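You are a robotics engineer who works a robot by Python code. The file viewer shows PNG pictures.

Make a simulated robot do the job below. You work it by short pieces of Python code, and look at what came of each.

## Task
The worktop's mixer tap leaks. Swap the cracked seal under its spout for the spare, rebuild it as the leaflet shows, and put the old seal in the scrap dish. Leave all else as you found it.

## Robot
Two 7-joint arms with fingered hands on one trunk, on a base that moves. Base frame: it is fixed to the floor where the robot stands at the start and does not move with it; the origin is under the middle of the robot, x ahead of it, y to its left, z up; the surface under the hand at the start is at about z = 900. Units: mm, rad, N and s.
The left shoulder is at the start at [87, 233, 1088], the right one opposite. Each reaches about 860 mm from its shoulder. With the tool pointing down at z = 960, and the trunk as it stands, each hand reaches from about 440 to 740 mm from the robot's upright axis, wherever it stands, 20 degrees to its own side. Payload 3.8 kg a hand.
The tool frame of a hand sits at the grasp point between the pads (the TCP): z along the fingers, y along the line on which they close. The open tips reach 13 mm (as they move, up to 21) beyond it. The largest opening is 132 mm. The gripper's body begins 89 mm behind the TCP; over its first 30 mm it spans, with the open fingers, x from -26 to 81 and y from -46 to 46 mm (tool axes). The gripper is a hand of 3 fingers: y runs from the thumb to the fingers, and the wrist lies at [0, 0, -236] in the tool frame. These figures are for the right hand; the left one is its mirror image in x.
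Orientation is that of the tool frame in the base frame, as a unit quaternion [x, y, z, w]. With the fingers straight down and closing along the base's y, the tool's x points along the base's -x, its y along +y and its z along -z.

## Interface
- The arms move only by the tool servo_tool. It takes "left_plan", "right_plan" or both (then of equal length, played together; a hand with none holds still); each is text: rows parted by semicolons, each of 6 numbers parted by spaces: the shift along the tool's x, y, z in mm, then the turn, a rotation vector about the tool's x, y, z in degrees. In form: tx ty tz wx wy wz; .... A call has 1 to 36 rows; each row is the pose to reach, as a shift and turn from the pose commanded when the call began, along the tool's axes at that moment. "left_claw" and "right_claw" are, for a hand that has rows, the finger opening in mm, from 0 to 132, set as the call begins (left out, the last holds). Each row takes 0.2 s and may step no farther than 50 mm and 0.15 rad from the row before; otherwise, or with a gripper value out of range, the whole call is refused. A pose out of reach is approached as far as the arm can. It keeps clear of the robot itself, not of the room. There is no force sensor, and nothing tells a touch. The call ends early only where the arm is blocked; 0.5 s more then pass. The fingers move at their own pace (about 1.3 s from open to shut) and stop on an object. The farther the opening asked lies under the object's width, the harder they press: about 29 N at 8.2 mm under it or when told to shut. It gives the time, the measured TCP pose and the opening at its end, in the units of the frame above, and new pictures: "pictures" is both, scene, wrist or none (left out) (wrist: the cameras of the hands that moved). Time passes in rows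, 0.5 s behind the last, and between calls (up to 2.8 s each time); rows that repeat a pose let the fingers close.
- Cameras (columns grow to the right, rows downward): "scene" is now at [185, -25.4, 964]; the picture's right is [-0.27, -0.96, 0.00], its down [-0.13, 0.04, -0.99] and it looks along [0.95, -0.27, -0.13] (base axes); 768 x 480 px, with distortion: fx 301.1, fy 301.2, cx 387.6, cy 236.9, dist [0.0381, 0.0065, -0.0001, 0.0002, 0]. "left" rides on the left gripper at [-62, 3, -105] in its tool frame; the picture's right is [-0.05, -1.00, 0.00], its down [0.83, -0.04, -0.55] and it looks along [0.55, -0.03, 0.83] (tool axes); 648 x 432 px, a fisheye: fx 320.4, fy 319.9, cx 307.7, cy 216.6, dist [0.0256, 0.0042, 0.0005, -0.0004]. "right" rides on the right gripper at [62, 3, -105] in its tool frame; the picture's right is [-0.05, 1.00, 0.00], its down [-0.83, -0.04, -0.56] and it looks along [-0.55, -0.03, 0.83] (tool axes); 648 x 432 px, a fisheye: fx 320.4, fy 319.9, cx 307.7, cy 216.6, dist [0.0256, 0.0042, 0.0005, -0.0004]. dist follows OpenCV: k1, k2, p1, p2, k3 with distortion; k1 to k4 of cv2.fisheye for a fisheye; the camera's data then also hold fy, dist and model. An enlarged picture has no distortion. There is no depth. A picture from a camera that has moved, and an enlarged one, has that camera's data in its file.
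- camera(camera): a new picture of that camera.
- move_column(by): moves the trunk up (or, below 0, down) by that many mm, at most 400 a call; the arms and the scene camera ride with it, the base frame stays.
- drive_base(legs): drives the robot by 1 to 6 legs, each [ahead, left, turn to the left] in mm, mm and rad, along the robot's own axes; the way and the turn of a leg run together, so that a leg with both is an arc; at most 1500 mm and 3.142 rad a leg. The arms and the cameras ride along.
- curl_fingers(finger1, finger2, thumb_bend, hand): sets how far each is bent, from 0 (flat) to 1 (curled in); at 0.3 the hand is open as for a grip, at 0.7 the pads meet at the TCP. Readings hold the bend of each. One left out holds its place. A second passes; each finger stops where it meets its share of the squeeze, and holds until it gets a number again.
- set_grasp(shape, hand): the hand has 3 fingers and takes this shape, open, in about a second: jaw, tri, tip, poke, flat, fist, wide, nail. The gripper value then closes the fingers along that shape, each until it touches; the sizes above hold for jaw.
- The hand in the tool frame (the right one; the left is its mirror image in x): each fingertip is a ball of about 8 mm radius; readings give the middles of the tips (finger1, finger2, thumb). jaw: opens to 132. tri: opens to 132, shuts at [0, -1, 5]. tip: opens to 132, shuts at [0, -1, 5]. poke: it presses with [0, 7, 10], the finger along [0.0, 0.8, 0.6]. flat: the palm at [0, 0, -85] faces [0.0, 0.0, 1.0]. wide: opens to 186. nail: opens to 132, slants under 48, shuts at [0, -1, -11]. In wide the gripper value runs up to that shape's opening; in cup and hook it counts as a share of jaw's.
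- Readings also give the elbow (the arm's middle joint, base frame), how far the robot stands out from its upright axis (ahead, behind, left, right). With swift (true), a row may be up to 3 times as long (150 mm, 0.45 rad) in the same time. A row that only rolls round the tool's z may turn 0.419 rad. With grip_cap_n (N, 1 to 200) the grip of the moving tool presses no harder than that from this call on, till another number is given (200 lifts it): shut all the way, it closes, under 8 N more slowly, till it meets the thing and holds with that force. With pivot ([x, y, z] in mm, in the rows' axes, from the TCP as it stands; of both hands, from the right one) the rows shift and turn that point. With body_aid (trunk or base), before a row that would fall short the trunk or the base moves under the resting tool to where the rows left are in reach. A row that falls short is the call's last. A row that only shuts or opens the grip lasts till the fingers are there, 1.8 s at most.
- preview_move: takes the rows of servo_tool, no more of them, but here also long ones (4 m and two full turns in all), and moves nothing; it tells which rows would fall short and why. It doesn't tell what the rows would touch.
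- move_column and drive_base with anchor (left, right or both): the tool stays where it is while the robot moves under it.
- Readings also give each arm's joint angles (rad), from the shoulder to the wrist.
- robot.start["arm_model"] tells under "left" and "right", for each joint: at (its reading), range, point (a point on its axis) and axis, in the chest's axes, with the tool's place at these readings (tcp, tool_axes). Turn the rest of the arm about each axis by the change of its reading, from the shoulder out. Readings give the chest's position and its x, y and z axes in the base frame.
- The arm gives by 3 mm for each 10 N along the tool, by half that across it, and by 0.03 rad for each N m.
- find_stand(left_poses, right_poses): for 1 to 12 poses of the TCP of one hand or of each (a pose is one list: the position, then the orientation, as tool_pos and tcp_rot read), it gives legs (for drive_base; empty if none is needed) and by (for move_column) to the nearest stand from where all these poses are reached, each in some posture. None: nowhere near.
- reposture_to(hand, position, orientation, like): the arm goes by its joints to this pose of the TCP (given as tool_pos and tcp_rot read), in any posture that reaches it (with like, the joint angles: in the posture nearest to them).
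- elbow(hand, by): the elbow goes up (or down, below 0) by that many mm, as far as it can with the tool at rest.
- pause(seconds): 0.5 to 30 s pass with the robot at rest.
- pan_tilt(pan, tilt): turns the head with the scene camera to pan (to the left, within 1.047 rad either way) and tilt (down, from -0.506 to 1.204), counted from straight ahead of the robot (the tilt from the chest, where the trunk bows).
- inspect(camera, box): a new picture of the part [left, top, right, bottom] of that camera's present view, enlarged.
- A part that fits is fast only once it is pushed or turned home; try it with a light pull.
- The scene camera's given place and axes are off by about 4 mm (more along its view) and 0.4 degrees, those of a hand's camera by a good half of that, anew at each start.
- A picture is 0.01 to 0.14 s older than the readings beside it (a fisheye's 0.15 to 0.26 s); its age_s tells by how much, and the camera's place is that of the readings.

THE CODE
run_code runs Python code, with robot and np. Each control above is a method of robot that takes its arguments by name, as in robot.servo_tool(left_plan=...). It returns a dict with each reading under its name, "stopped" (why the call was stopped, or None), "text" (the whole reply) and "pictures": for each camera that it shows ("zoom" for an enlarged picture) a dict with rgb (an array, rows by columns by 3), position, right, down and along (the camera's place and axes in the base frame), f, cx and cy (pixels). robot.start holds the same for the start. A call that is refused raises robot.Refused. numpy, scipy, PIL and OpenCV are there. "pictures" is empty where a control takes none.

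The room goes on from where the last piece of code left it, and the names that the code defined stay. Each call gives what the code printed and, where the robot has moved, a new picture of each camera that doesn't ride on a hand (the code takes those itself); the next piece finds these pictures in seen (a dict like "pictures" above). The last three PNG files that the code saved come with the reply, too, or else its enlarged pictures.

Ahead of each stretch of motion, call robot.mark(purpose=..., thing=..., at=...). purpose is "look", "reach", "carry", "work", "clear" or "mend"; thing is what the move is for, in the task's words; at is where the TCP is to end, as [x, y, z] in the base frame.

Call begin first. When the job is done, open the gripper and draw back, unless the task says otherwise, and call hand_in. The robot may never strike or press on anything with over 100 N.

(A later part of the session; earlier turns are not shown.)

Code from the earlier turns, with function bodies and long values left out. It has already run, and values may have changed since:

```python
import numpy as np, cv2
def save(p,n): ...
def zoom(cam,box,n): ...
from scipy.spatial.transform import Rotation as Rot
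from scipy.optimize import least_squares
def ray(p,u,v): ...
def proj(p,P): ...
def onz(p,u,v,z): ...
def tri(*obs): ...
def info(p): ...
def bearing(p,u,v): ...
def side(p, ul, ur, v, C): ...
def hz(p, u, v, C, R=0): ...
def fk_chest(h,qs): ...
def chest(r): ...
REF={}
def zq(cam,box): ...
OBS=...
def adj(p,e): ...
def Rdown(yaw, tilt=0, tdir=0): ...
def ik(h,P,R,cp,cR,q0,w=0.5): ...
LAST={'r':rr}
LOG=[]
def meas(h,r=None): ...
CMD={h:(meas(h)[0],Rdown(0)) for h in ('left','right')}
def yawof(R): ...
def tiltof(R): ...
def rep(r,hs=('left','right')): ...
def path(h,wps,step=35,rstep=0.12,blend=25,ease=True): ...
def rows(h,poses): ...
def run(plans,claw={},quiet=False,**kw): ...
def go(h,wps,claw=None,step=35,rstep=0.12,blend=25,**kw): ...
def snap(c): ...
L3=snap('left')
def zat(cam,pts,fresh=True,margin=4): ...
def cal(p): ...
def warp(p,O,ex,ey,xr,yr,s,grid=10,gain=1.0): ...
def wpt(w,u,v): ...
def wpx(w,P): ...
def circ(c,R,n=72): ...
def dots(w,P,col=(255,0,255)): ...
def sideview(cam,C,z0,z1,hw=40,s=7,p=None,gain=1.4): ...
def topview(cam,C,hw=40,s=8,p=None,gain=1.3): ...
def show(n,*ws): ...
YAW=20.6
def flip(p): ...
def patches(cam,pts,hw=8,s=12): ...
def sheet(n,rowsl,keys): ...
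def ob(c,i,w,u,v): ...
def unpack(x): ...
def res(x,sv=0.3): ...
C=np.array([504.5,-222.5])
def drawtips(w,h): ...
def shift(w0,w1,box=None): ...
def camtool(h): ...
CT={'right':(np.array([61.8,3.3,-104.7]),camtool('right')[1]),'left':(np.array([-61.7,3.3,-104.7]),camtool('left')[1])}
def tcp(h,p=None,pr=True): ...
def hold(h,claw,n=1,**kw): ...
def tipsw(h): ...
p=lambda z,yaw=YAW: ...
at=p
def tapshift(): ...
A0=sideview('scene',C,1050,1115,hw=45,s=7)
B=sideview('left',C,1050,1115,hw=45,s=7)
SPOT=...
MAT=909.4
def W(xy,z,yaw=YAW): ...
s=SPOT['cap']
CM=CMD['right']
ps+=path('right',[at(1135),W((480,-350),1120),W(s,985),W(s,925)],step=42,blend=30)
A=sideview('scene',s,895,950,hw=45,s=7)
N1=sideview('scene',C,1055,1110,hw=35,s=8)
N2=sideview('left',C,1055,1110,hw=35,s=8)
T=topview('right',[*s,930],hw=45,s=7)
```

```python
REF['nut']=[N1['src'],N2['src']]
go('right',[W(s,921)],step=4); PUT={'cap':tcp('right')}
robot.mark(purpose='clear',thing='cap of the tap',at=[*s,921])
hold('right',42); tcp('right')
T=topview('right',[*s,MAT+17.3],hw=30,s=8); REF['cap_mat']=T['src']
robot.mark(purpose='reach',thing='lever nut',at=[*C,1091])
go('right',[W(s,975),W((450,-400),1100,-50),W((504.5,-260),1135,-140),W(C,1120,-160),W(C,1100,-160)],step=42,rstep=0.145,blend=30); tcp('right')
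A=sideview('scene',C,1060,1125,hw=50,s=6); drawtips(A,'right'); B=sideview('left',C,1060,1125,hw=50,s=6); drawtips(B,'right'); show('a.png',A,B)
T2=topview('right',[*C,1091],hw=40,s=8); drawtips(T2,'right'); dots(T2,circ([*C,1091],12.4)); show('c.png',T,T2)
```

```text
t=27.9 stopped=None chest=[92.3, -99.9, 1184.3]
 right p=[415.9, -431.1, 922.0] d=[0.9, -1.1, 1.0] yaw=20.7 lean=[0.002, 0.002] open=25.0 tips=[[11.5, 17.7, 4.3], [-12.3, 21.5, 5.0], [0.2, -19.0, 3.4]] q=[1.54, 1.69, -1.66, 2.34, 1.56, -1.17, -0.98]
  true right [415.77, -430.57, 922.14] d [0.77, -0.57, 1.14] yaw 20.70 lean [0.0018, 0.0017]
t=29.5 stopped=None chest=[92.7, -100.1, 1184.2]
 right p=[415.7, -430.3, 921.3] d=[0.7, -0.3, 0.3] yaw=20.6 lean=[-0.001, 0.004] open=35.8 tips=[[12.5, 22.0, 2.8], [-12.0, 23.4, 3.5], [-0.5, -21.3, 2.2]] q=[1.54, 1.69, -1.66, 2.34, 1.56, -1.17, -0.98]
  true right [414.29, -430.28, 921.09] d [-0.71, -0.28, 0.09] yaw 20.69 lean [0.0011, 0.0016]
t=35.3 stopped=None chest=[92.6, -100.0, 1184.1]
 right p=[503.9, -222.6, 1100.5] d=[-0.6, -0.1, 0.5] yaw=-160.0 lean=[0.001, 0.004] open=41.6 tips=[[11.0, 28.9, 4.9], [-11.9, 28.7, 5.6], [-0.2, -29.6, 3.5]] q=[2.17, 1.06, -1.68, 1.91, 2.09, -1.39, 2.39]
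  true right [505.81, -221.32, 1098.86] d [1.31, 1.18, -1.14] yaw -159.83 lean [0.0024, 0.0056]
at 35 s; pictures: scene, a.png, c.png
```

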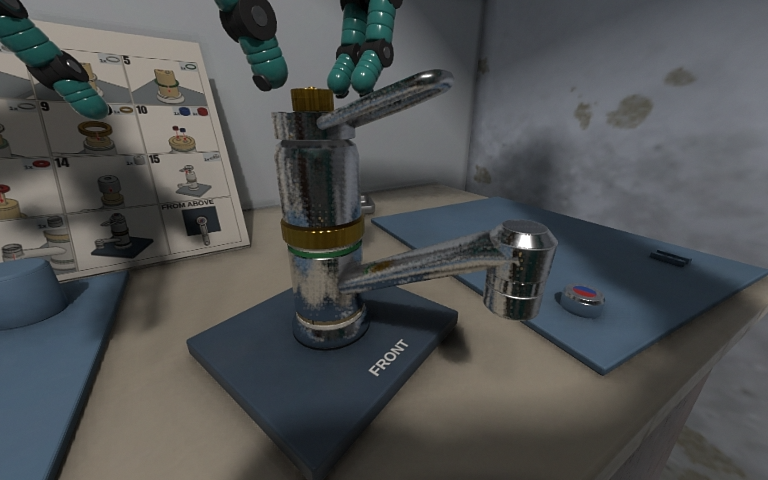

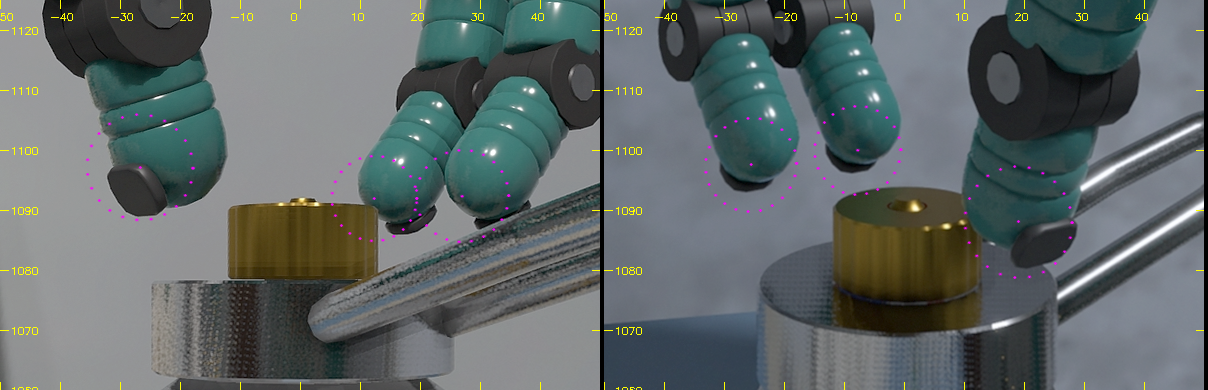

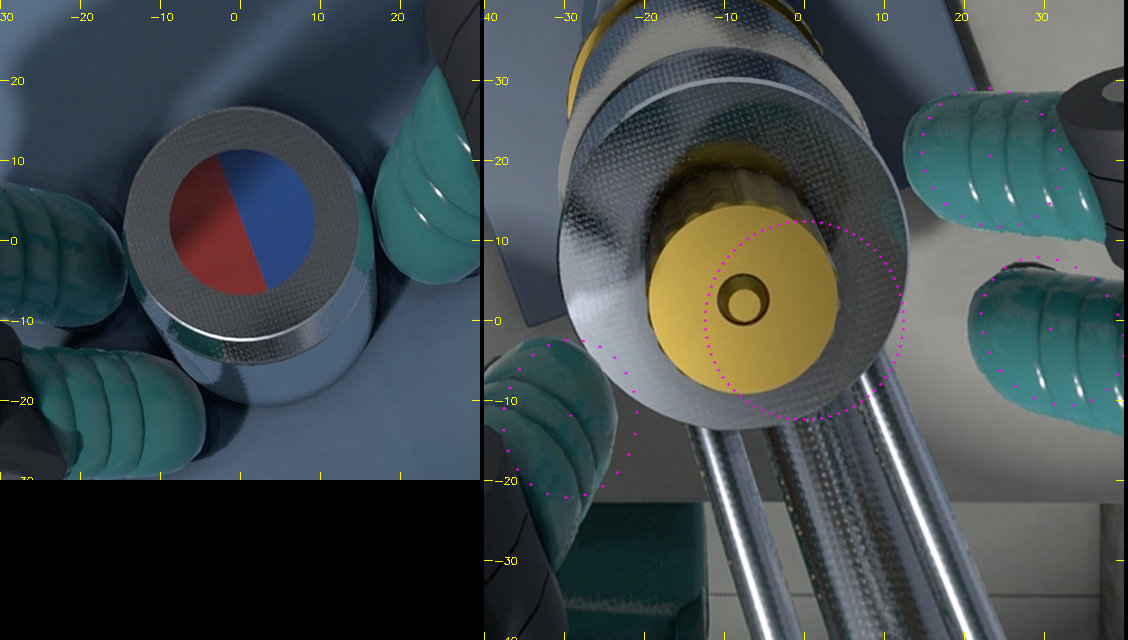

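```python
Tc=topview('right',[*C,1096],hw=45,s=8,p=REF['cap_lift'][2]); Tc['im']=Tc['raw']
def blobcenter(w):
    im=w['raw'].astype(int); m=((im[...,0]-im[...,1]>45)|(im[...,2]-im[...,0]>60)).astype(np.uint8)
    m=cv2.morphologyEx(m,cv2.MORPH_CLOSE,np.ones((7,7))); n,lab,st,cen=cv2.connectedComponentsWithStats(m)
    d=np.linalg.norm(cen-np.array(m.shape[::-1])/2,axis=1); d[0]=1e9; d[st[:,4]<2000]=1e9; return cen[np.argmin(d)]
cc=blobcenter(Tc); print(cc)
OBS['caplift']=[ob('r',4,Tc,*cc)]
OBS['nut']=[ob('r',5,T2,743.5-484,299.5),ob('s',4,N1,283.5,153.5),ob('l',4,N2,850-564,152)]
names=list(OBS); X0=np.array([tri(*[(o[2],o[3],o[4]) for o in OBS[n]])[0] if len(OBS[n])>1 else [505,-219,1101.5] for n in names])
views=sorted({(o[0],o[1]) for n in OBS for o in OBS[n]}); nv=len(views)
res0=res
def res2(x):
    o=list(res0(x,0.5)); E,V,X=unpack(x); I={n:X[i] for i,n in enumerate(names)}
    o+=list((I['nut']-I['cap']-[0,0,-5.3])/0.2); o+=list((I['caplift']-I['cap']-[0,0.3,5.4])/0.4)
    o+=list((I['cap']-[506,-219.4,1095.7])/[.6,.6,.7])
    return np.array(o)
sol=least_squares(res2,np.r_[np.zeros(18+6*nv),X0.ravel()],loss='soft_l1',x_scale='jac')
E,V,X=unpack(sol.x); print(E); res(sol.x); print(res.D,sol.cost)
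for v in V: print(v,V[v])
for n,P in zip(names,X): print(n,P.round(1),[ (proj(adj(p,E[c]+V[(c,i)]),P)[0]-[u,v]).round(0).tolist() for c,i,p,u,v in OBS[n]])
```

```text
[346.5515 327.0966]
{'s': array([-2.5423,  0.355 , 10.5891, -0.0057, -0.0002, -0.0006]), 'l': array([ 0.2316,  0.347 , -0.7683, -0.0034, -0.0052, -0.0038]), 'r': array([ 1.2342,  1.7366, -1.0972, -0.001 ,  0.0012,  0.0017])}
[np.float64(53.44086555337441), np.float64(53.278544167806466)] 65.76690129941616
('l', 0) [ 0.0479  0.0058 -0.0894  0.0001  0.0002 -0.0001]
('l', 1) [-0.6143  0.567   1.2022 -0.0012 -0.0016 -0.    ]
('l', 2) [ 0.0473 -0.3593 -0.3421  0.0005  0.0001  0.    ]
('l', 3) [ 0.0474  0.0433 -0.1493 -0.0001  0.     -0.0001]
('l', 4) [ 0.323  -0.0964  0.0224  0.0001  0.0003 -0.0001]
('r', 0) [ 0.0339  2.8729 -0.0707 -0.0004  0.0002  0.0005]
('r', 1) [ 0.2858 -0.4173 -1.1441  0.0008  0.0008 -0.0003]
('r', 2) [-0.4086 -0.088   1.0216 -0.0004 -0.0011 -0.    ]
('r', 4) [-0.2517 -0.3169 -0.0054  0.0001 -0.0001 -0.    ]
('r', 5) [ 0.5347  0.3916  0.0444 -0.0002  0.0002  0.    ]
('s', 0) [ 1.4525  0.2036  0.4046 -0.0001  0.0005 -0.0012]
('s', 1) [ 1.0059  0.1053 -0.0298 -0.      0.0003  0.0007]
('s', 2) [-0.4634 -0.189  -0.1984 -0.0002 -0.0002  0.0003]
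('s', 3) [-0.4333 -0.1422  0.0086  0.0001 -0.0003  0.    ]
('s', 4) [-0.4265  0.0361 -0.0643 -0.     -0.0003 -0.0001]
NL [ 409.2 -172.1  918. ] [[1.0, -0.0], [-2.0, 2.0], [1.0, 0.0], [-0.0, -3.0], [-1.0, 2.0], [-1.0, -4.0], [-4.0, 0.0], [-0.0, 5.0]]
FL [ 546.5 -120.3  918.3] [[-0.0, -1.0], [1.0, 1.0], [1.0, -1.0], [1.0, -0.0], [-5.0, 1.0], [0.0, -0.0], [-2.0, -1.0]]
NR [ 464.1 -318.5  918.5] [[-1.0, 0.0], [-0.0, -0.0], [1.0, 2.0], [7.0, 2.0], [-0.0, 0.0]]
FR [ 601.7 -266.7  918.4] [[-0.0, 2.0], [1.0, 1.0], [-0.0, 1.0], [1.0, 0.0], [-0.0, -1.0]]
F [ 439.7 -224.6  919. ] [[-1.0, -1.0], [4.0, 1.0], [-1.0, 1.0], [-1.0, -1.0], [1.0, -1.0]]
T [ 460.  -257.5  919. ] [[1.0, -3.0], [-5.0, 1.0], [-1.0, 1.0], [-1.0, 0.0], [-0.0, -2.0], [2.0, 4.0], [-0.0, 0.0]]
a1 [462.4 113.7 916.3] [[1.0, 1.0], [0.0, -0.0], [-0.0, -1.0], [4.0, 0.0], [2.0, -1.0]]
a2 [462.5  85.6 916.6] [[-1.0, 1.0], [1.0, -1.0], [-0.0, -1.0], [0.0, -1.0], [-0.0, -1.0]]
b1 [551.8 113.8 916.4] [[0.0, -0.0], [0.0, 0.0], [0.0, -0.0], [-0.0, -0.0], [1.0, 0.0]]
b2 [551.7  85.8 916.4] [[-1.0, -0.0], [1.0, 0.0], [1.0, -0.0], [0.0, -0.0], [-0.0, 1.0]]
ring [579.6 191.2 920.8] [[1.0, 0.0], [-2.0, -1.0], [-2.0, 7.0], [-1.0, 1.0], [-0.0, 0.0]]
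matFL [728.7 244.2 910.4] [[-2.0, -1.0], [-2.0, -0.0], [-1.0, -1.0]]
matNR [351.9 -64.3 909.9] [[2.0, -1.0], [0.0, 1.0], [1.0, 1.0], [0.0, 0.0], [-1.0, -0.0]]
rmNL [ 370.9 -368.8  910.3] [[-1.0, 1.0], [-0.0, 0.0], [-0.0, 0.0], [-0.0, -1.0]]
rmFL [ 745.3 -386.   910.2] [[0.0, -0.0], [0.0, -0.0], [-0.0, 0.0]]
rmNR [ 356.8 -671.4  910.2] [[1.0, 0.0], [-1.0, -0.0]]
peg [670.4  -9.4 955. ] [[0.0, -0.0], [-0.0, 0.0]]
cap [ 505.7 -219.4 1095.7] [[0.0, -1.0], [0.0, 0.0], [-0.0, -0.0]]
foot [ 505.7 -219.4  914.3] [[-0.0, 10.0], [-0.0, 2.0]]
caplift [ 505.8 -218.9 1101.2] [[-0.0, -0.0]]
nut [ 505.6 -219.3 1090.4] [[1.0, 0.0], [-0.0, 0.0], [1.0, -0.0]]
at 35 s; pictures: none, as the robot has not moved
```

```python
EC={'scene':E['s'],'left':E['l'],'right':E['r']}; C=np.array([505.7,-219.3]); MAT=910.2
robot.mark(purpose='reach',thing='lever nut',at=[*C,1091])
go('right',[W(C,1097,-160),W(C,1091,-160)],step=6,claw=38); tcp('right')
robot.mark(purpose='work',thing='lever nut',at=[*C,1091])
hold('right',10); tcp('right')
A0=sideview('scene',C,1050,1115,hw=45,s=7); T0=topview('right',[*C,1090.4],hw=35,s=8); dots(T0,circ([*C,1090.4],12.4))
def turn(h,c,z0,z1,y0,y1,dmax=18,off=(0,0),**kw):
    n=int(np.ceil(abs(y1-y0)/dmax))+1; v=np.ones(n); v[0]=0.4; v[-1]=0.6; t=np.cumsum(v)/v.sum()
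    ps=[]
    for k in t:
        R=Rdown(y0+(y1-y0)*k); ps.append((np.r_[c,z0+(z1-z0)*k]-R@np.r_[off,0],R))
    return ps
def rows(h,poses):
    p0,R0=CMD[h]; out=[]; prev=np.zeros(3)
    for p,R in poses:
        v=Rot.from_matrix(R0.T@R).as_rotvec(); a=np.linalg.norm(v)
        if a>1e-6:
            alt=v/a*(a-2*np.pi)
            if np.linalg.norm(alt-prev)<np.linalg.norm(v-prev): v=alt
        prev=v; out.append(' '.join('%.3f'%x for x in np.r_[R0.T@(p-p0),np.degrees(v)]))
    return '; '.join(out)
run({'right':turn('right',C,1091,1091.4,-160,-70,dmax=8)}); tcp('right'); tapshift()
A=sideview('scene',C,1050,1115,hw=45,s=7); show('a.png',A0,A)
T=topview('right',[*C,1090.4],hw=35,s=8); dots(T,circ([*C,1090.4],12.4)); show('c.png',T0,T)
```

```text
t=36.3 stopped=None chest=[92.6, -100.1, 1184.1]
 right p=[505.5, -218.9, 1090.9] d=[-0.2, 0.4, -0.1] yaw=-159.9 lean=[0.001, 0.004] open=37.1 tips=[[12.3, 27.4, 4.4], [-12.5, 27.2, 5.1], [-0.2, -28.0, 4.2]] q=[2.15, 1.05, -1.69, 1.91, 2.07, -1.37, 2.4]
  true right [507.33, -218.68, 1089.39] d [1.63, 0.62, -1.61] yaw -159.76 lean [0.0015, 0.0067]
t=37.4 stopped=None chest=[92.8, -100.1, 1184.1]
 right p=[505.7, -219.1, 1090.8] d=[-0.0, 0.2, -0.2] yaw=-160.0 lean=[0.002, 0.002] open=27.1 tips=[[12.1, 23.3, 6.3], [-11.6, 24.0, 6.4], [0.2, -22.9, 3.9]] q=[2.15, 1.05, -1.69, 1.91, 2.07, -1.37, 2.4]
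  true right [507.86, -218.93, 1090.16] d [2.16, 0.37, -0.84] yaw -159.83 lean [0.003, 0.0037]
t=40.5 stopped=None chest=[94.0, -100.2, 1181.9]
 right p=[503.1, -219.8, 1092.0] d=[-2.6, -0.5, 0.6] yaw=-69.9 lean=[-0.005, 0.003] open=20.4 tips=[[11.7, 15.2, 3.7], [-12.2, 15.3, 3.9], [0.4, -15.1, 1.6]] q=[2.0, 1.05, -1.48, 1.91, 1.99, -1.5, 0.9]
  true right [505.82, -218.94, 1092.0] d [0.12, 0.36, 0.6] yaw -69.82 lean [-0.0039, 0.0038]
  tap shift scene [-0.07000000029802322, 0.15000000596046448, 0.985]
  tap shift left [0.10999999940395355, -0.03999999910593033, 0.994]
at 40 s; pictures: scene, a.png, c.png
```

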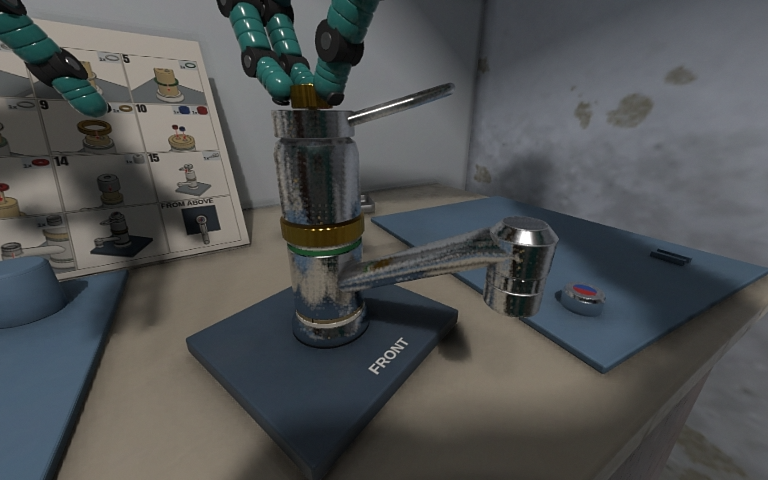

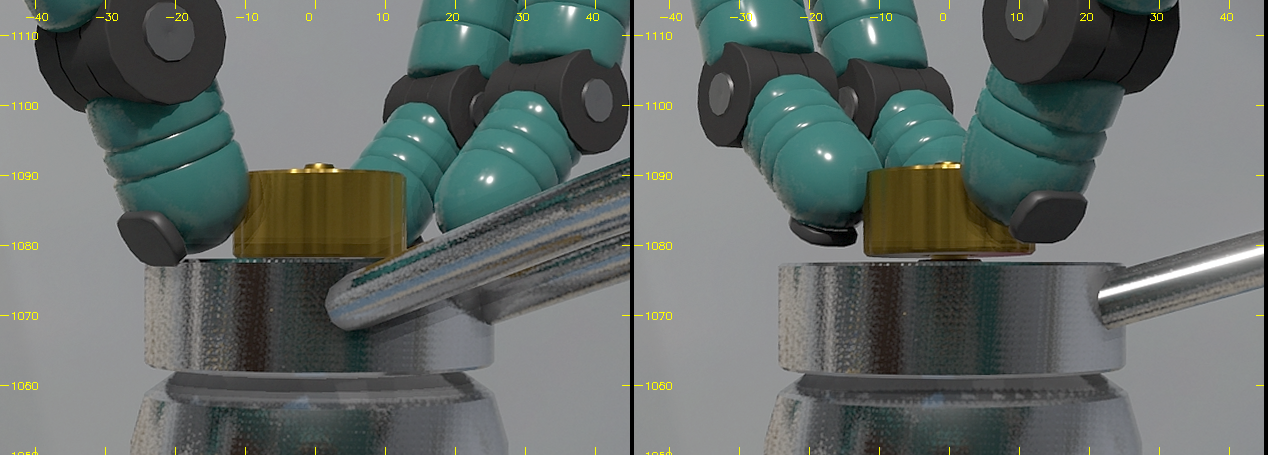

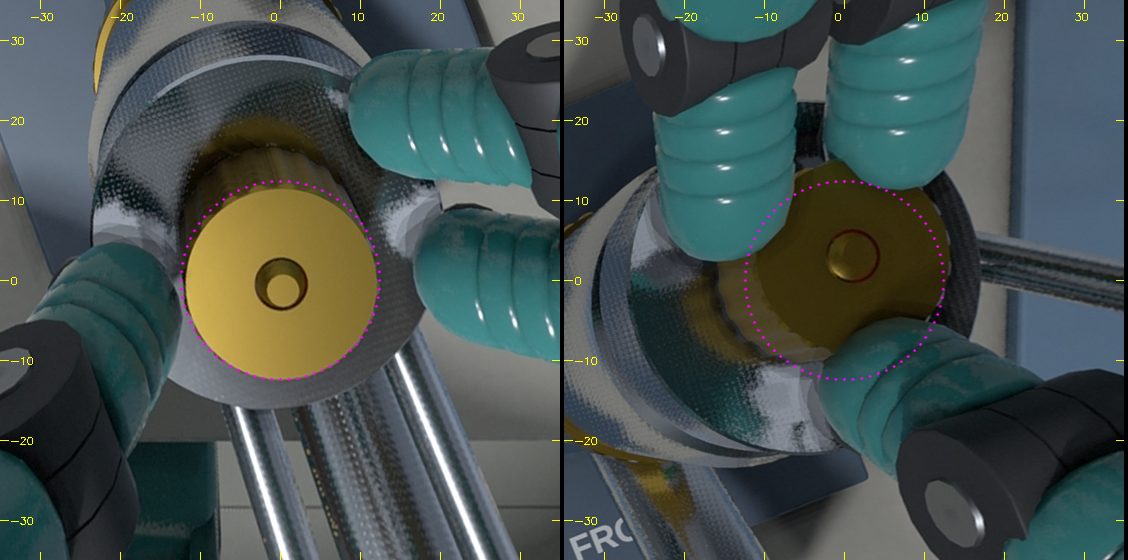

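```python
robot.mark(purpose='work',thing='lever nut',at=[*C,1093.5])
run({'right':turn('right',C,1091.4,1093.5,-70,140,dmax=16)}); tcp('right'); tapshift()
A=sideview('scene',C,1050,1115,hw=45,s=7); B=sideview('left',C,1050,1115,hw=45,s=7); show('a.png',A,B)
T=topview('right',[*C,1092],hw=35,s=8); dots(T,circ([*C,1092],12.4)); show('c.png',T)
```

```text
t=44.1 stopped=None chest=[91.9, -101.5, 1183.4]
 right p=[505.1, -218.2, 1097.4] d=[-0.6, 1.1, 3.9] yaw=140.1 lean=[0.004, -0.001] open=15.9 tips=[[12.5, 12.2, 4.0], [-12.2, 11.5, 3.6], [-0.3, -8.9, 0.6]] q=[1.73, 0.98, -1.1, 1.9, 1.85, -1.74, -2.69]
  true right [506.75, -218.46, 1096.87] d [1.05, 0.84, 3.37] yaw 140.32 lean [0.0068, -0.0005]
  tap shift scene [-0.009999999776482582, -0.10999999940395355, 0.985]
  tap shift left [-0.6700000166893005, -2.4100000858306885, 0.993]
at 44 s; pictures: scene, a.png, c.png
```

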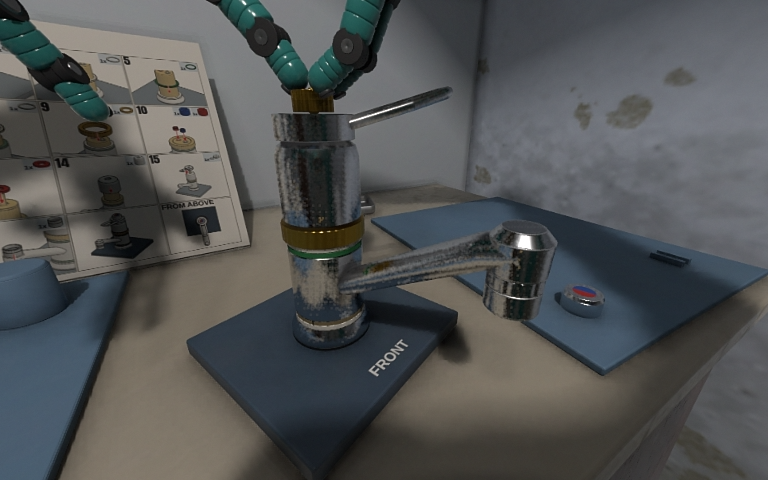

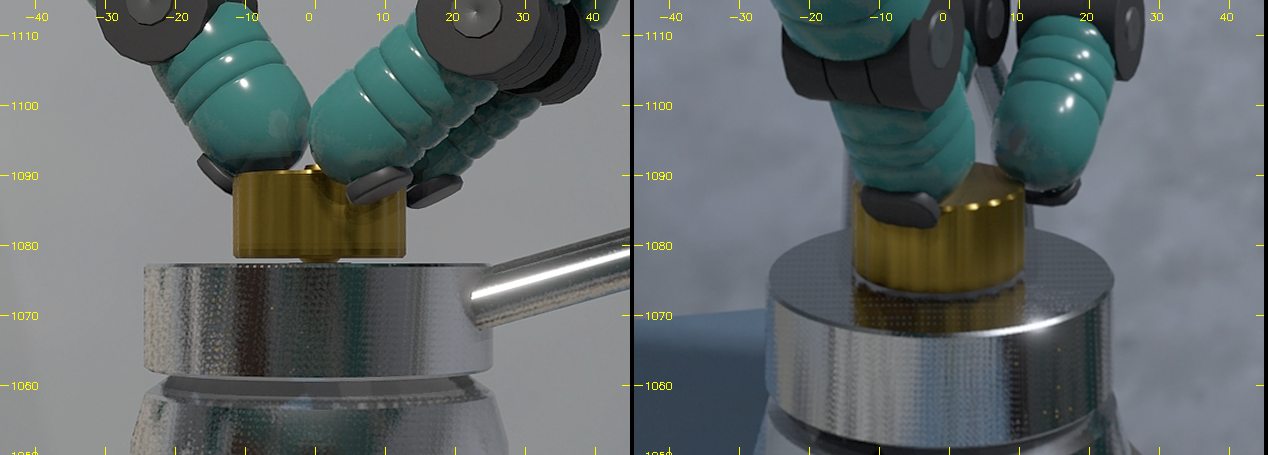

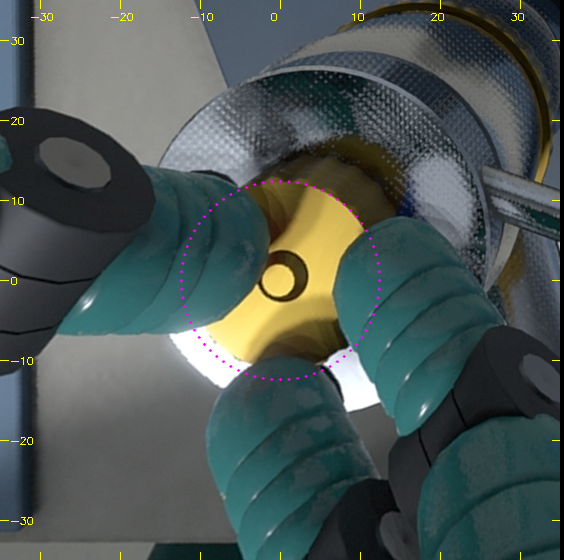

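```python
CT['right']=(np.array([62.3,3.3,-104.7]),CT['right'][1])
robot.mark(purpose='mend',thing='lever nut',at=[*C,1102])
run({'right':[W(C,1098,140),W(C,1102,140)]+turn('right',C,1102,1102,140,83,dmax=16)},{'right':36}); tcp('right'); tapshift()
A=sideview('scene',C,1060,1105,hw=30,s=10); A0=sideview('scene',C,1060,1105,hw=30,s=10,p=REF['nut'][0]); show('a.png',A0,A)
B=sideview('left',C,1060,1105,hw=30,s=10); B0=sideview('left',C,1060,1105,hw=30,s=10,p=REF['nut'][1]); show('b.png',B0,B)
zoom('scene',[0,95,128,175],'c.png');
```

```text
t=45.9 stopped=None chest=[92.3, -101.5, 1183.4]
 right p=[504.6, -219.7, 1103.5] d=[-1.1, -0.4, 1.5] yaw=83.0 lean=[0.001, -0.001] open=36.5 tips=[[12.0, 25.7, 4.8], [-12.4, 26.6, 4.8], [-0.1, -27.4, 4.2]] q=[1.8, 1.01, -1.18, 1.89, 1.9, -1.69, -1.71]
  true right [506.0, -220.39, 1102.09] d [0.3, -1.09, 0.09] yaw 82.98 lean [-0.0009, -0.0049]
  tap shift scene [0.07000000029802322, -0.1599999964237213, 0.984]
  tap shift left [-0.5, -2.440000057220459, 0.991]
at 46 s; pictures: scene, a.png, b.png, c.png
```

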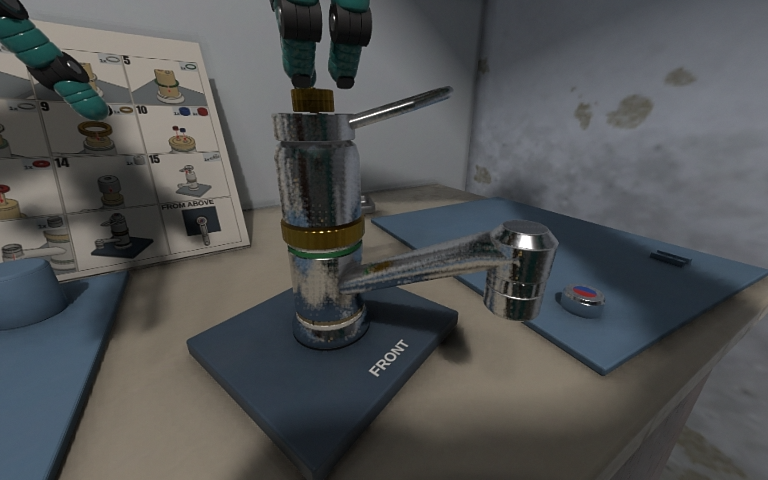

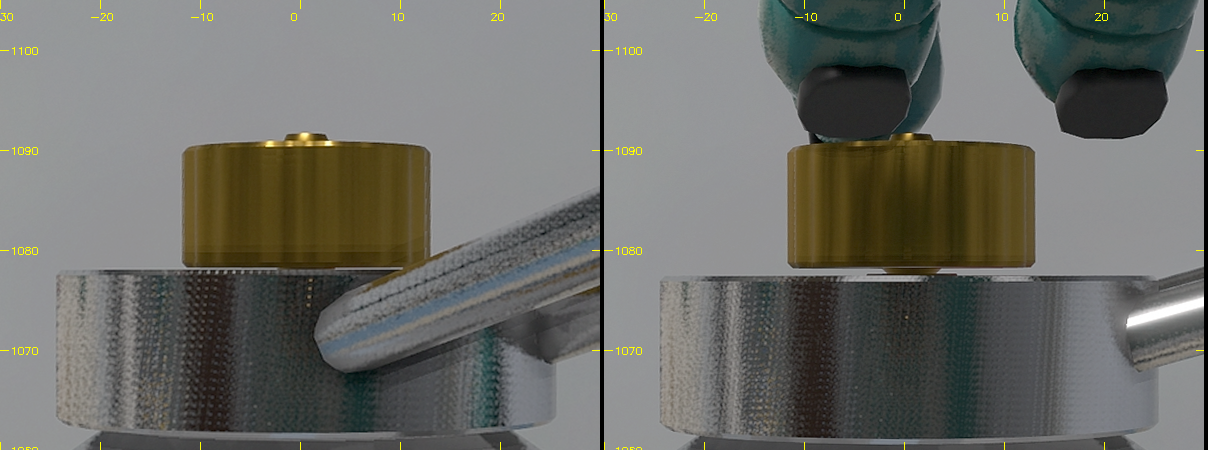

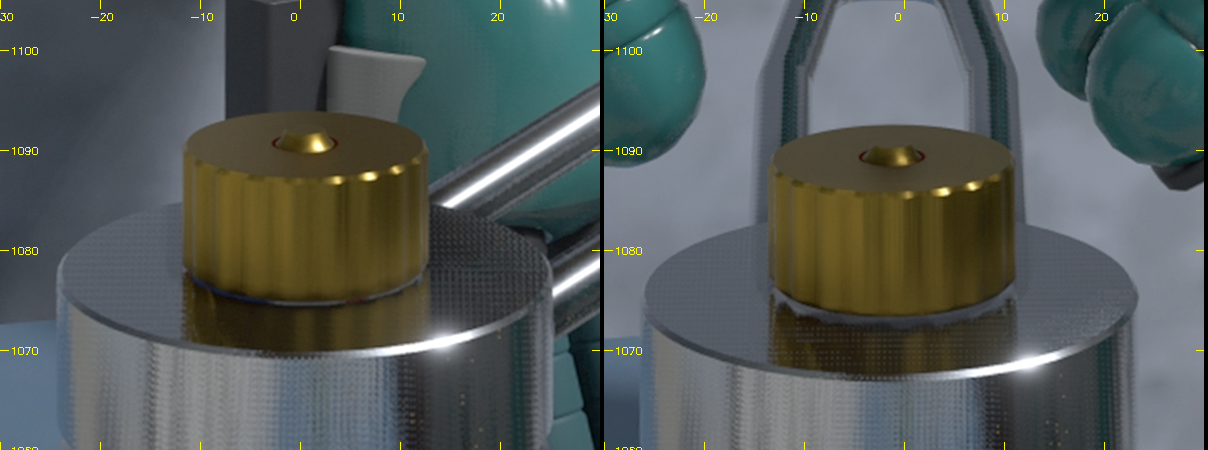

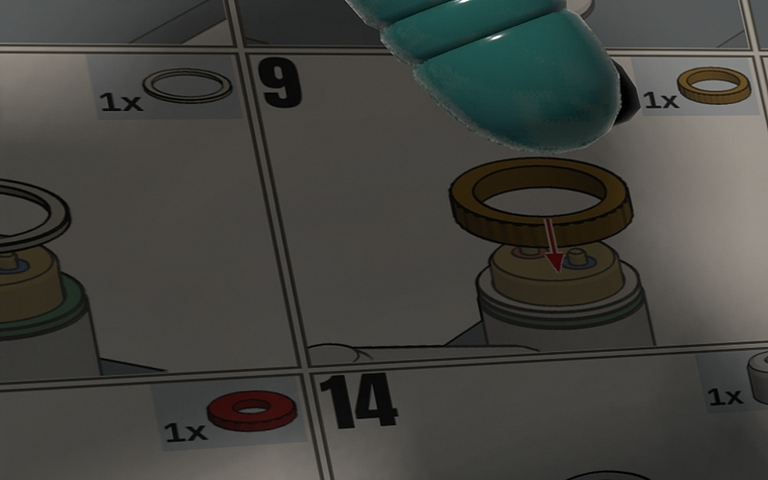

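```python
prev=None
for c,(p,R),i in LOG:
    if c=='left':
        k=tuple(i['position'])+tuple(i['along'])+tuple(p)
        if k!=prev:
            P,Rr=tcp('left',i,pr=False); print(P.round(1),Rot.from_matrix(Rr@CMD['left'][1].T).as_rotvec().round(4),'| read',p,Rot.from_matrix(R@CMD['left'][1].T).as_rotvec().round(4)); prev=k
Ln=snap('left')
def rawshift(a,b,box):
    a=cv2.cvtColor(a['rgb'],cv2.COLOR_RGB2GRAY).astype(np.float32)[box[1]:box[3],box[0]:box[2]]; b=cv2.cvtColor(b['rgb'],cv2.COLOR_RGB2GRAY).astype(np.float32)[box[1]:box[3],box[0]:box[2]]
    return cv2.findTransformECC(a,b,np.eye(2,3,dtype=np.float32),cv2.MOTION_TRANSLATION,(3,100,1e-5),None,3)[1][:,2]
print(rawshift(L3,Ln,[215,65,425,215]), proj(Ln,[505,-219,918])-proj(L3,[505,-219,918]))
print(rawshift(L3,Ln,[530,10,620,130]), proj(Ln,onz(L3,575,80,950))-[575,80])
```

```text
[ 373.9  -11.8 1137.9] [ 0.2077 -0.3015 -1.1719] | read [ 373.3  -11.7 1138.9] [ 0.204  -0.3011 -1.1706]
[ 433.3   30.1 1081.2] [0.0031 0.0005 0.0022] | read [ 434.3   30.  1080.4] [ 0.0042 -0.0016  0.0027]
[ 543.8  -73.  1081.1] [ 0.0006 -0.0026 -0.0008] | read [ 544.6  -71.9 1082.1] [ 0.0011 -0.0018 -0.0016]
[ 543.5  -73.1 1081.5] [ 0.0006 -0.0033 -0.0009] | read [ 544.3  -72.  1082.5] [ 0.0011 -0.0018 -0.0016]
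[ 543.8  -73.  1081.2] [ 0.0005 -0.0029 -0.0008] | read [ 544.6  -72.  1082.3] [ 0.0011 -0.0018 -0.0016]
[ 543.3  -72.8 1081.1] [ 0.0003 -0.0026 -0.0009] | read [ 543.9  -70.8 1080.4] [ 0.0011 -0.0018 -0.0016]
[ 543.7  -73.  1081.2] [ 0.0005 -0.0028 -0.0008] | read [ 544.2  -71.  1080.5] [ 0.0011 -0.0018 -0.0016]
[ 543.7  -72.9 1080.9] [ 0.0005 -0.0023 -0.0006] | read [ 544.2  -70.9 1080.3] [ 0.0011 -0.0018 -0.0016]
[ 543.6  -73.1 1081.4] [ 0.0006 -0.0031 -0.0009] | read [ 544.   -71.  1080.7] [ 0.0011 -0.0018 -0.0016]
[ 543.6  -73.  1081.4] [ 0.0005 -0.0032 -0.0009] | read [ 544.1  -71.  1080.7] [ 0.0011 -0.0018 -0.0016]
[ 543.6  -73.  1081.4] [ 0.0006 -0.003  -0.0007] | read [ 544.   -71.  1080.7] [ 0.0011 -0.0018 -0.0016]
[ 544.8  -72.  1080.1] [ 0.0024  0.     -0.0001] | read [ 545.3  -70.6 1080.4] [ 0.0031 -0.0005 -0.0003]
[ 545.2  -72.  1080.8] [ 0.0032  0.0002 -0.0013] | read [ 545.   -71.  1081.1] [ 0.0011 -0.0018 -0.0016]
[-0.0714 -0.1612] [[-0.4009  1.4369]]
[ 0.0497 -0.046 ] [[-0.577   1.9931]]
at 46 s; pictures: none, as the robot has not moved
```

```python
def campose(h,p,pose):
    P,R=pose; B=R@CT[h][1]; q=dict(p); q['position']=P+R@CT[h][0]; q['right'],q['down'],q['along']=B.T; return q
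_zat=zat
def zat(cam,pts,fresh=True,margin=4):
    z=_zat(cam,pts,fresh,margin+ (0 if cam=='scene' else 3))
    if cam!='scene':
        z['given']=info(z); z['cmd']=CMD[cam]; z=campose(cam,z,CMD[cam])
    return z
# the resting left hand: its pose as the joint fit found it
Pl,Rl=tcp('left',adj(L3,V[('l',3)]),pr=False); print(Pl-CMD['left'][0],Rot.from_matrix(Rl@CMD['left'][1].T).as_rotvec())
def tipsw(h):
    p,R=CMD[h]; return [p+R@np.array(t) for t in LAST['r'][h+'_fingertips']]
robot.mark(purpose='reach',thing='lever nut',at=[*C,1090.5])
run({'right':[W(C,1102,83),W(C,1100,83),W(C,1096,83),W(C,1092.5,83),W(C,1090.5,83)]},{'right':23})
A0=sideview('scene',C,1060,1110,hw=40,s=7); B0=sideview('left',C,1060,1110,hw=40,s=7); show('a.png',A0,B0)
T0=topview('right',[*C,1090.4],hw=35,s=8); dots(T0,circ([*C,1090.4],12.4)); drawtips(T0,'right'); show('c.png',T0)
```

```text
[-0.4632 -1.6599  0.0132] [ 0.0005 -0.0025 -0.0007]
t=47.8 stopped=None chest=[92.2, -101.5, 1183.4]
 right p=[507.2, -219.4, 1091.9] d=[1.5, -0.1, 1.4] yaw=83.2 lean=[-0.0, -0.003] open=23.2 tips=[[12.1, 20.3, 4.8], [-12.4, 19.0, 5.6], [0.0, -20.8, 4.6]] q=[1.78, 1.0, -1.19, 1.9, 1.88, -1.68, -1.71]
at 48 s; pictures: scene, a.png, c.png
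```

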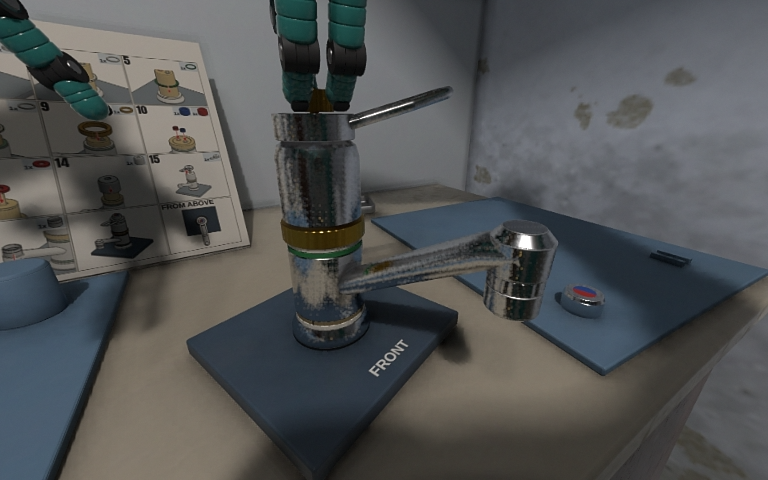

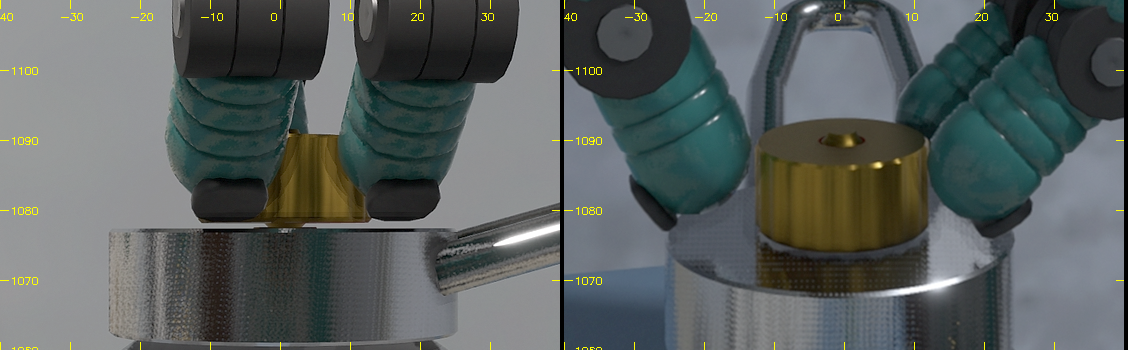

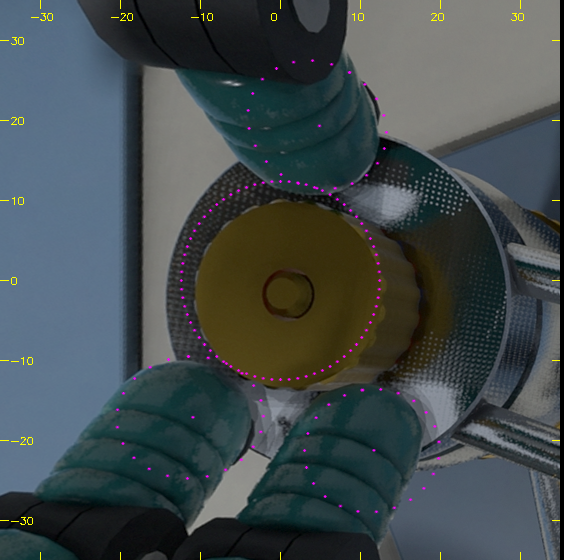

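```python
CMD_L_TRUE=(CMD['left'][0]+[-0.5,-1.6,0],Rot.from_rotvec([0.0005,-0.0025,-0.0007]).as_matrix()@CMD['left'][1]); CMD['left']=CMD_L_TRUE
robot.mark(purpose='work',thing='lever nut',at=[*C,1095])
run({'right':[W(C-[0.7,0.4],1089.5,83)]*3},{'right':8})
A0=sideview('scene',C,1060,1110,hw=40,s=7); B0=sideview('left',C,1060,1110,hw=40,s=7); show('a.png',A0,B0)
go('right',[W(C-[0.7,0.4],1094.5,83)],step=2.5); tapshift()
A=sideview('scene',C,1060,1110,hw=40,s=7); B=sideview('left',C,1060,1110,hw=40,s=7); show('b.png',A,B)
```

```text
t=48.9 stopped=None chest=[92.4, -101.6, 1183.4]
 right p=[506.2, -219.7, 1089.8] d=[1.2, 0.0, 0.3] yaw=83.2 lean=[-0.001, -0.001] open=16.7 tips=[[11.9, 15.0, 5.3], [-12.2, 15.3, 4.2], [-0.8, -14.6, 3.2]] q=[1.78, 1.0, -1.19, 1.9, 1.87, -1.68, -1.71]
t=50.1 stopped=None chest=[92.8, -100.9, 1183.6]
 right p=[505.9, -219.6, 1092.1] d=[0.9, 0.1, -2.4] yaw=83.2 lean=[-0.002, -0.004] open=15.8 tips=[[12.1, 13.6, 5.0], [-12.2, 15.3, 4.2], [0.4, -15.6, 4.3]] q=[1.78, 1.0, -1.19, 1.9, 1.88, -1.68, -1.71]
  tap shift scene [-0.019999999552965164, -0.20999999344348907, 0.982]
  tap shift left [0.6399999856948853, -0.23999999463558197, 0.992]
at 50 s; pictures: scene, a.png, b.png
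```

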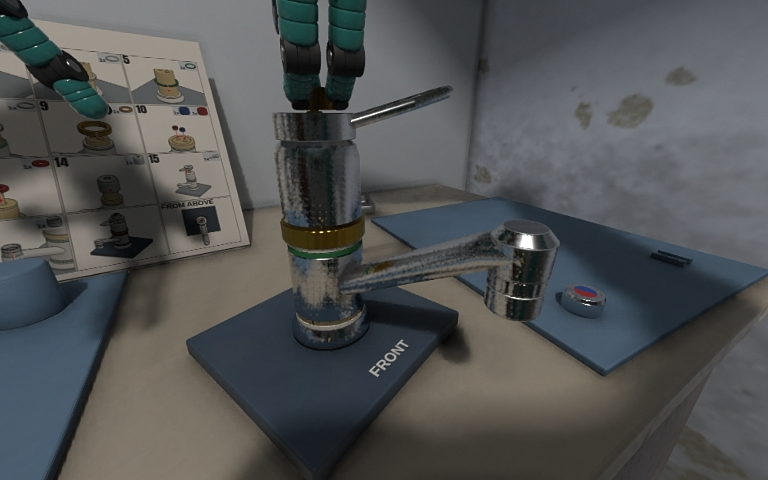

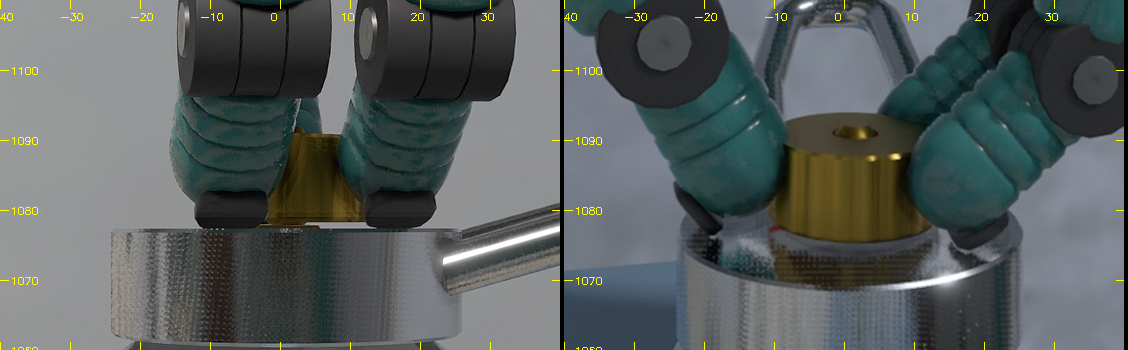

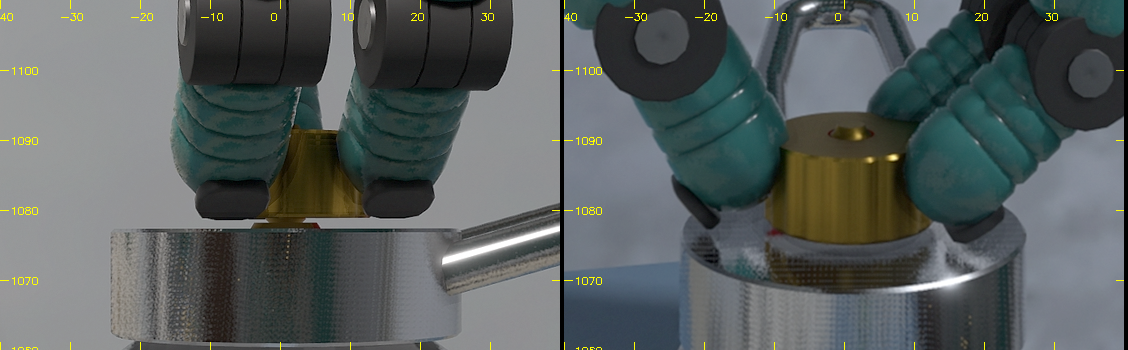

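```python
robot.mark(purpose='work',thing='lever nut',at=[*C,1094])
run({'right':turn('right',C-[0.7,0.4],1094.5,1094,83,138,dmax=7)}); tapshift()
A=sideview('scene',C,1060,1110,hw=40,s=7); B=sideview('left',C,1060,1110,hw=40,s=7); show('b.png',A,B)
T=topview('right',[*C,1090.4],hw=35,s=8); dots(T,circ([*C,1090.4],12.4)); show('c.png',T)
```

```text
t=52.4 stopped=None chest=[92.9, -100.6, 1183.5]
 right p=[506.1, -218.8, 1093.1] d=[1.1, 0.9, -0.9] yaw=138.2 lean=[0.001, 0.002] open=15.8 tips=[[12.1, 13.6, 5.0], [-12.2, 15.3, 4.2], [0.4, -15.6, 4.3]] q=[1.72, 0.98, -1.11, 1.9, 1.85, -1.73, -2.66]
  tap shift scene [0.05999999865889549, -0.17000000178813934, 0.983]
  tap shift left [0.800000011920929, -0.20999999344348907, 0.992]
at 52 s; pictures: scene, b.png, c.png
```

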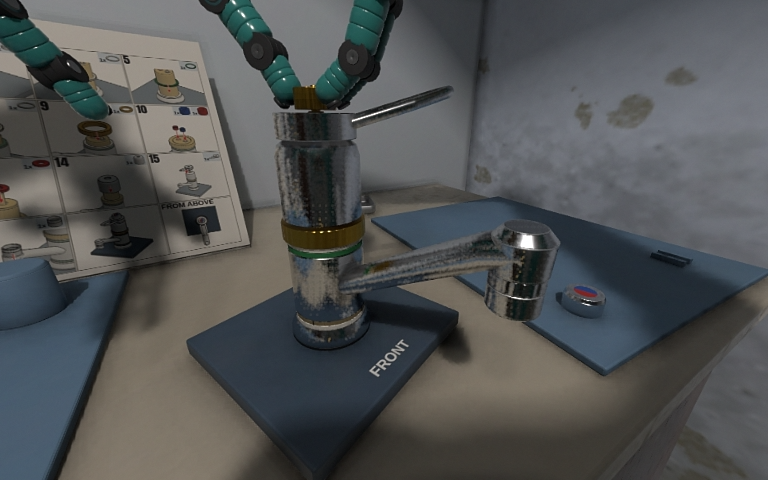

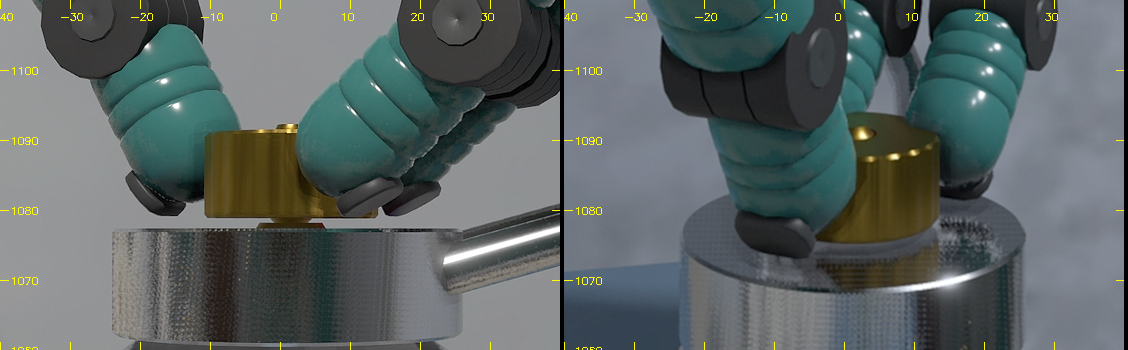

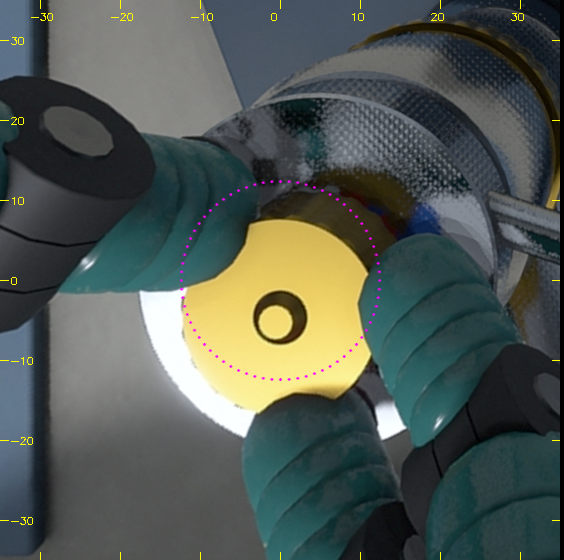

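```python
c2=C+[0,-1]
a=[sideview('scene',C,1073,1097,hw=17,s=18,p=q,gain=1.8) for q in (REF['nut'][0],None)]; show('a.png',*a)
b=[sideview('left',C,1073,1097,hw=17,s=12,p=q,gain=1.8) for q in (REF['nut'][1],B0['src'],None)]; show('b.png',*b)
zoom('scene',[0,170,128,250],'c.png');
```

```text
at 52 s; pictures: a.png, b.png, c.png
```

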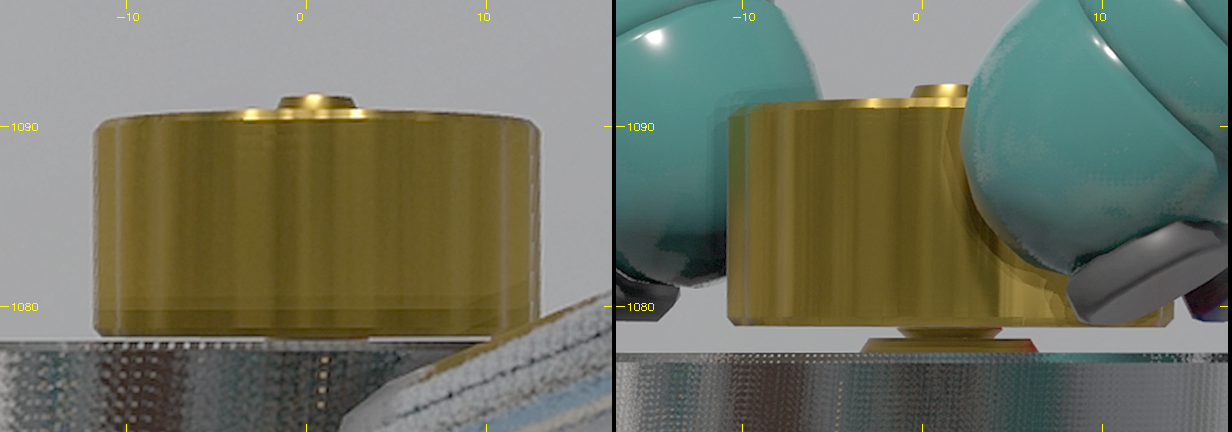

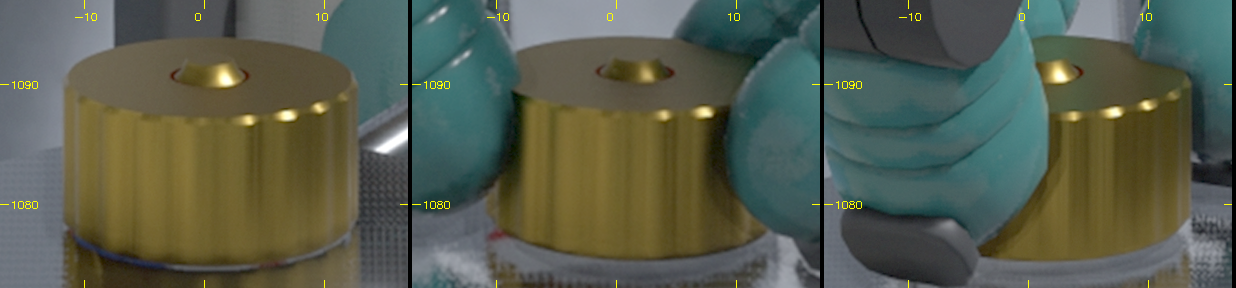

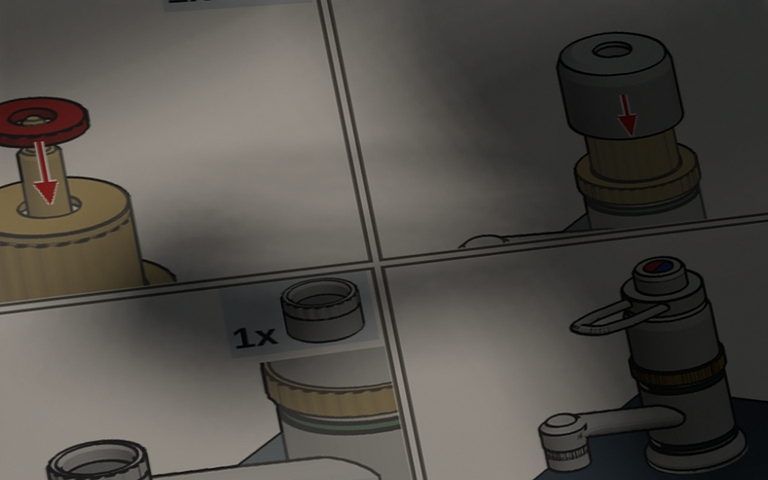

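```python
robot.mark(purpose='work',thing='lever nut',at=[*C,1098.5])
go('right',[W(C-[0.7,0.4],1098.5,138)],step=1.5); tapshift()
A=sideview('scene',C,1060,1110,hw=40,s=7); B=sideview('left',C,1060,1110,hw=40,s=7); show('b.png',A,B)
```

```text
t=53.5 stopped=None chest=[93.3, -100.7, 1183.5]
 right p=[507.2, -218.3, 1093.9] d=[2.2, 1.4, -4.6] yaw=138.2 lean=[0.001, 0.002] open=15.5 tips=[[12.1, 13.6, 5.0], [-12.2, 15.3, 4.2], [0.4, -15.6, 4.3]] q=[1.72, 0.98, -1.1, 1.9, 1.85, -1.73, -2.66]
  tap shift scene [0.05000000074505806, -0.23999999463558197, 0.984]
  tap shift left [0.9300000071525574, 0.47999998927116394, 0.994]
at 54 s; pictures: scene, b.png
```

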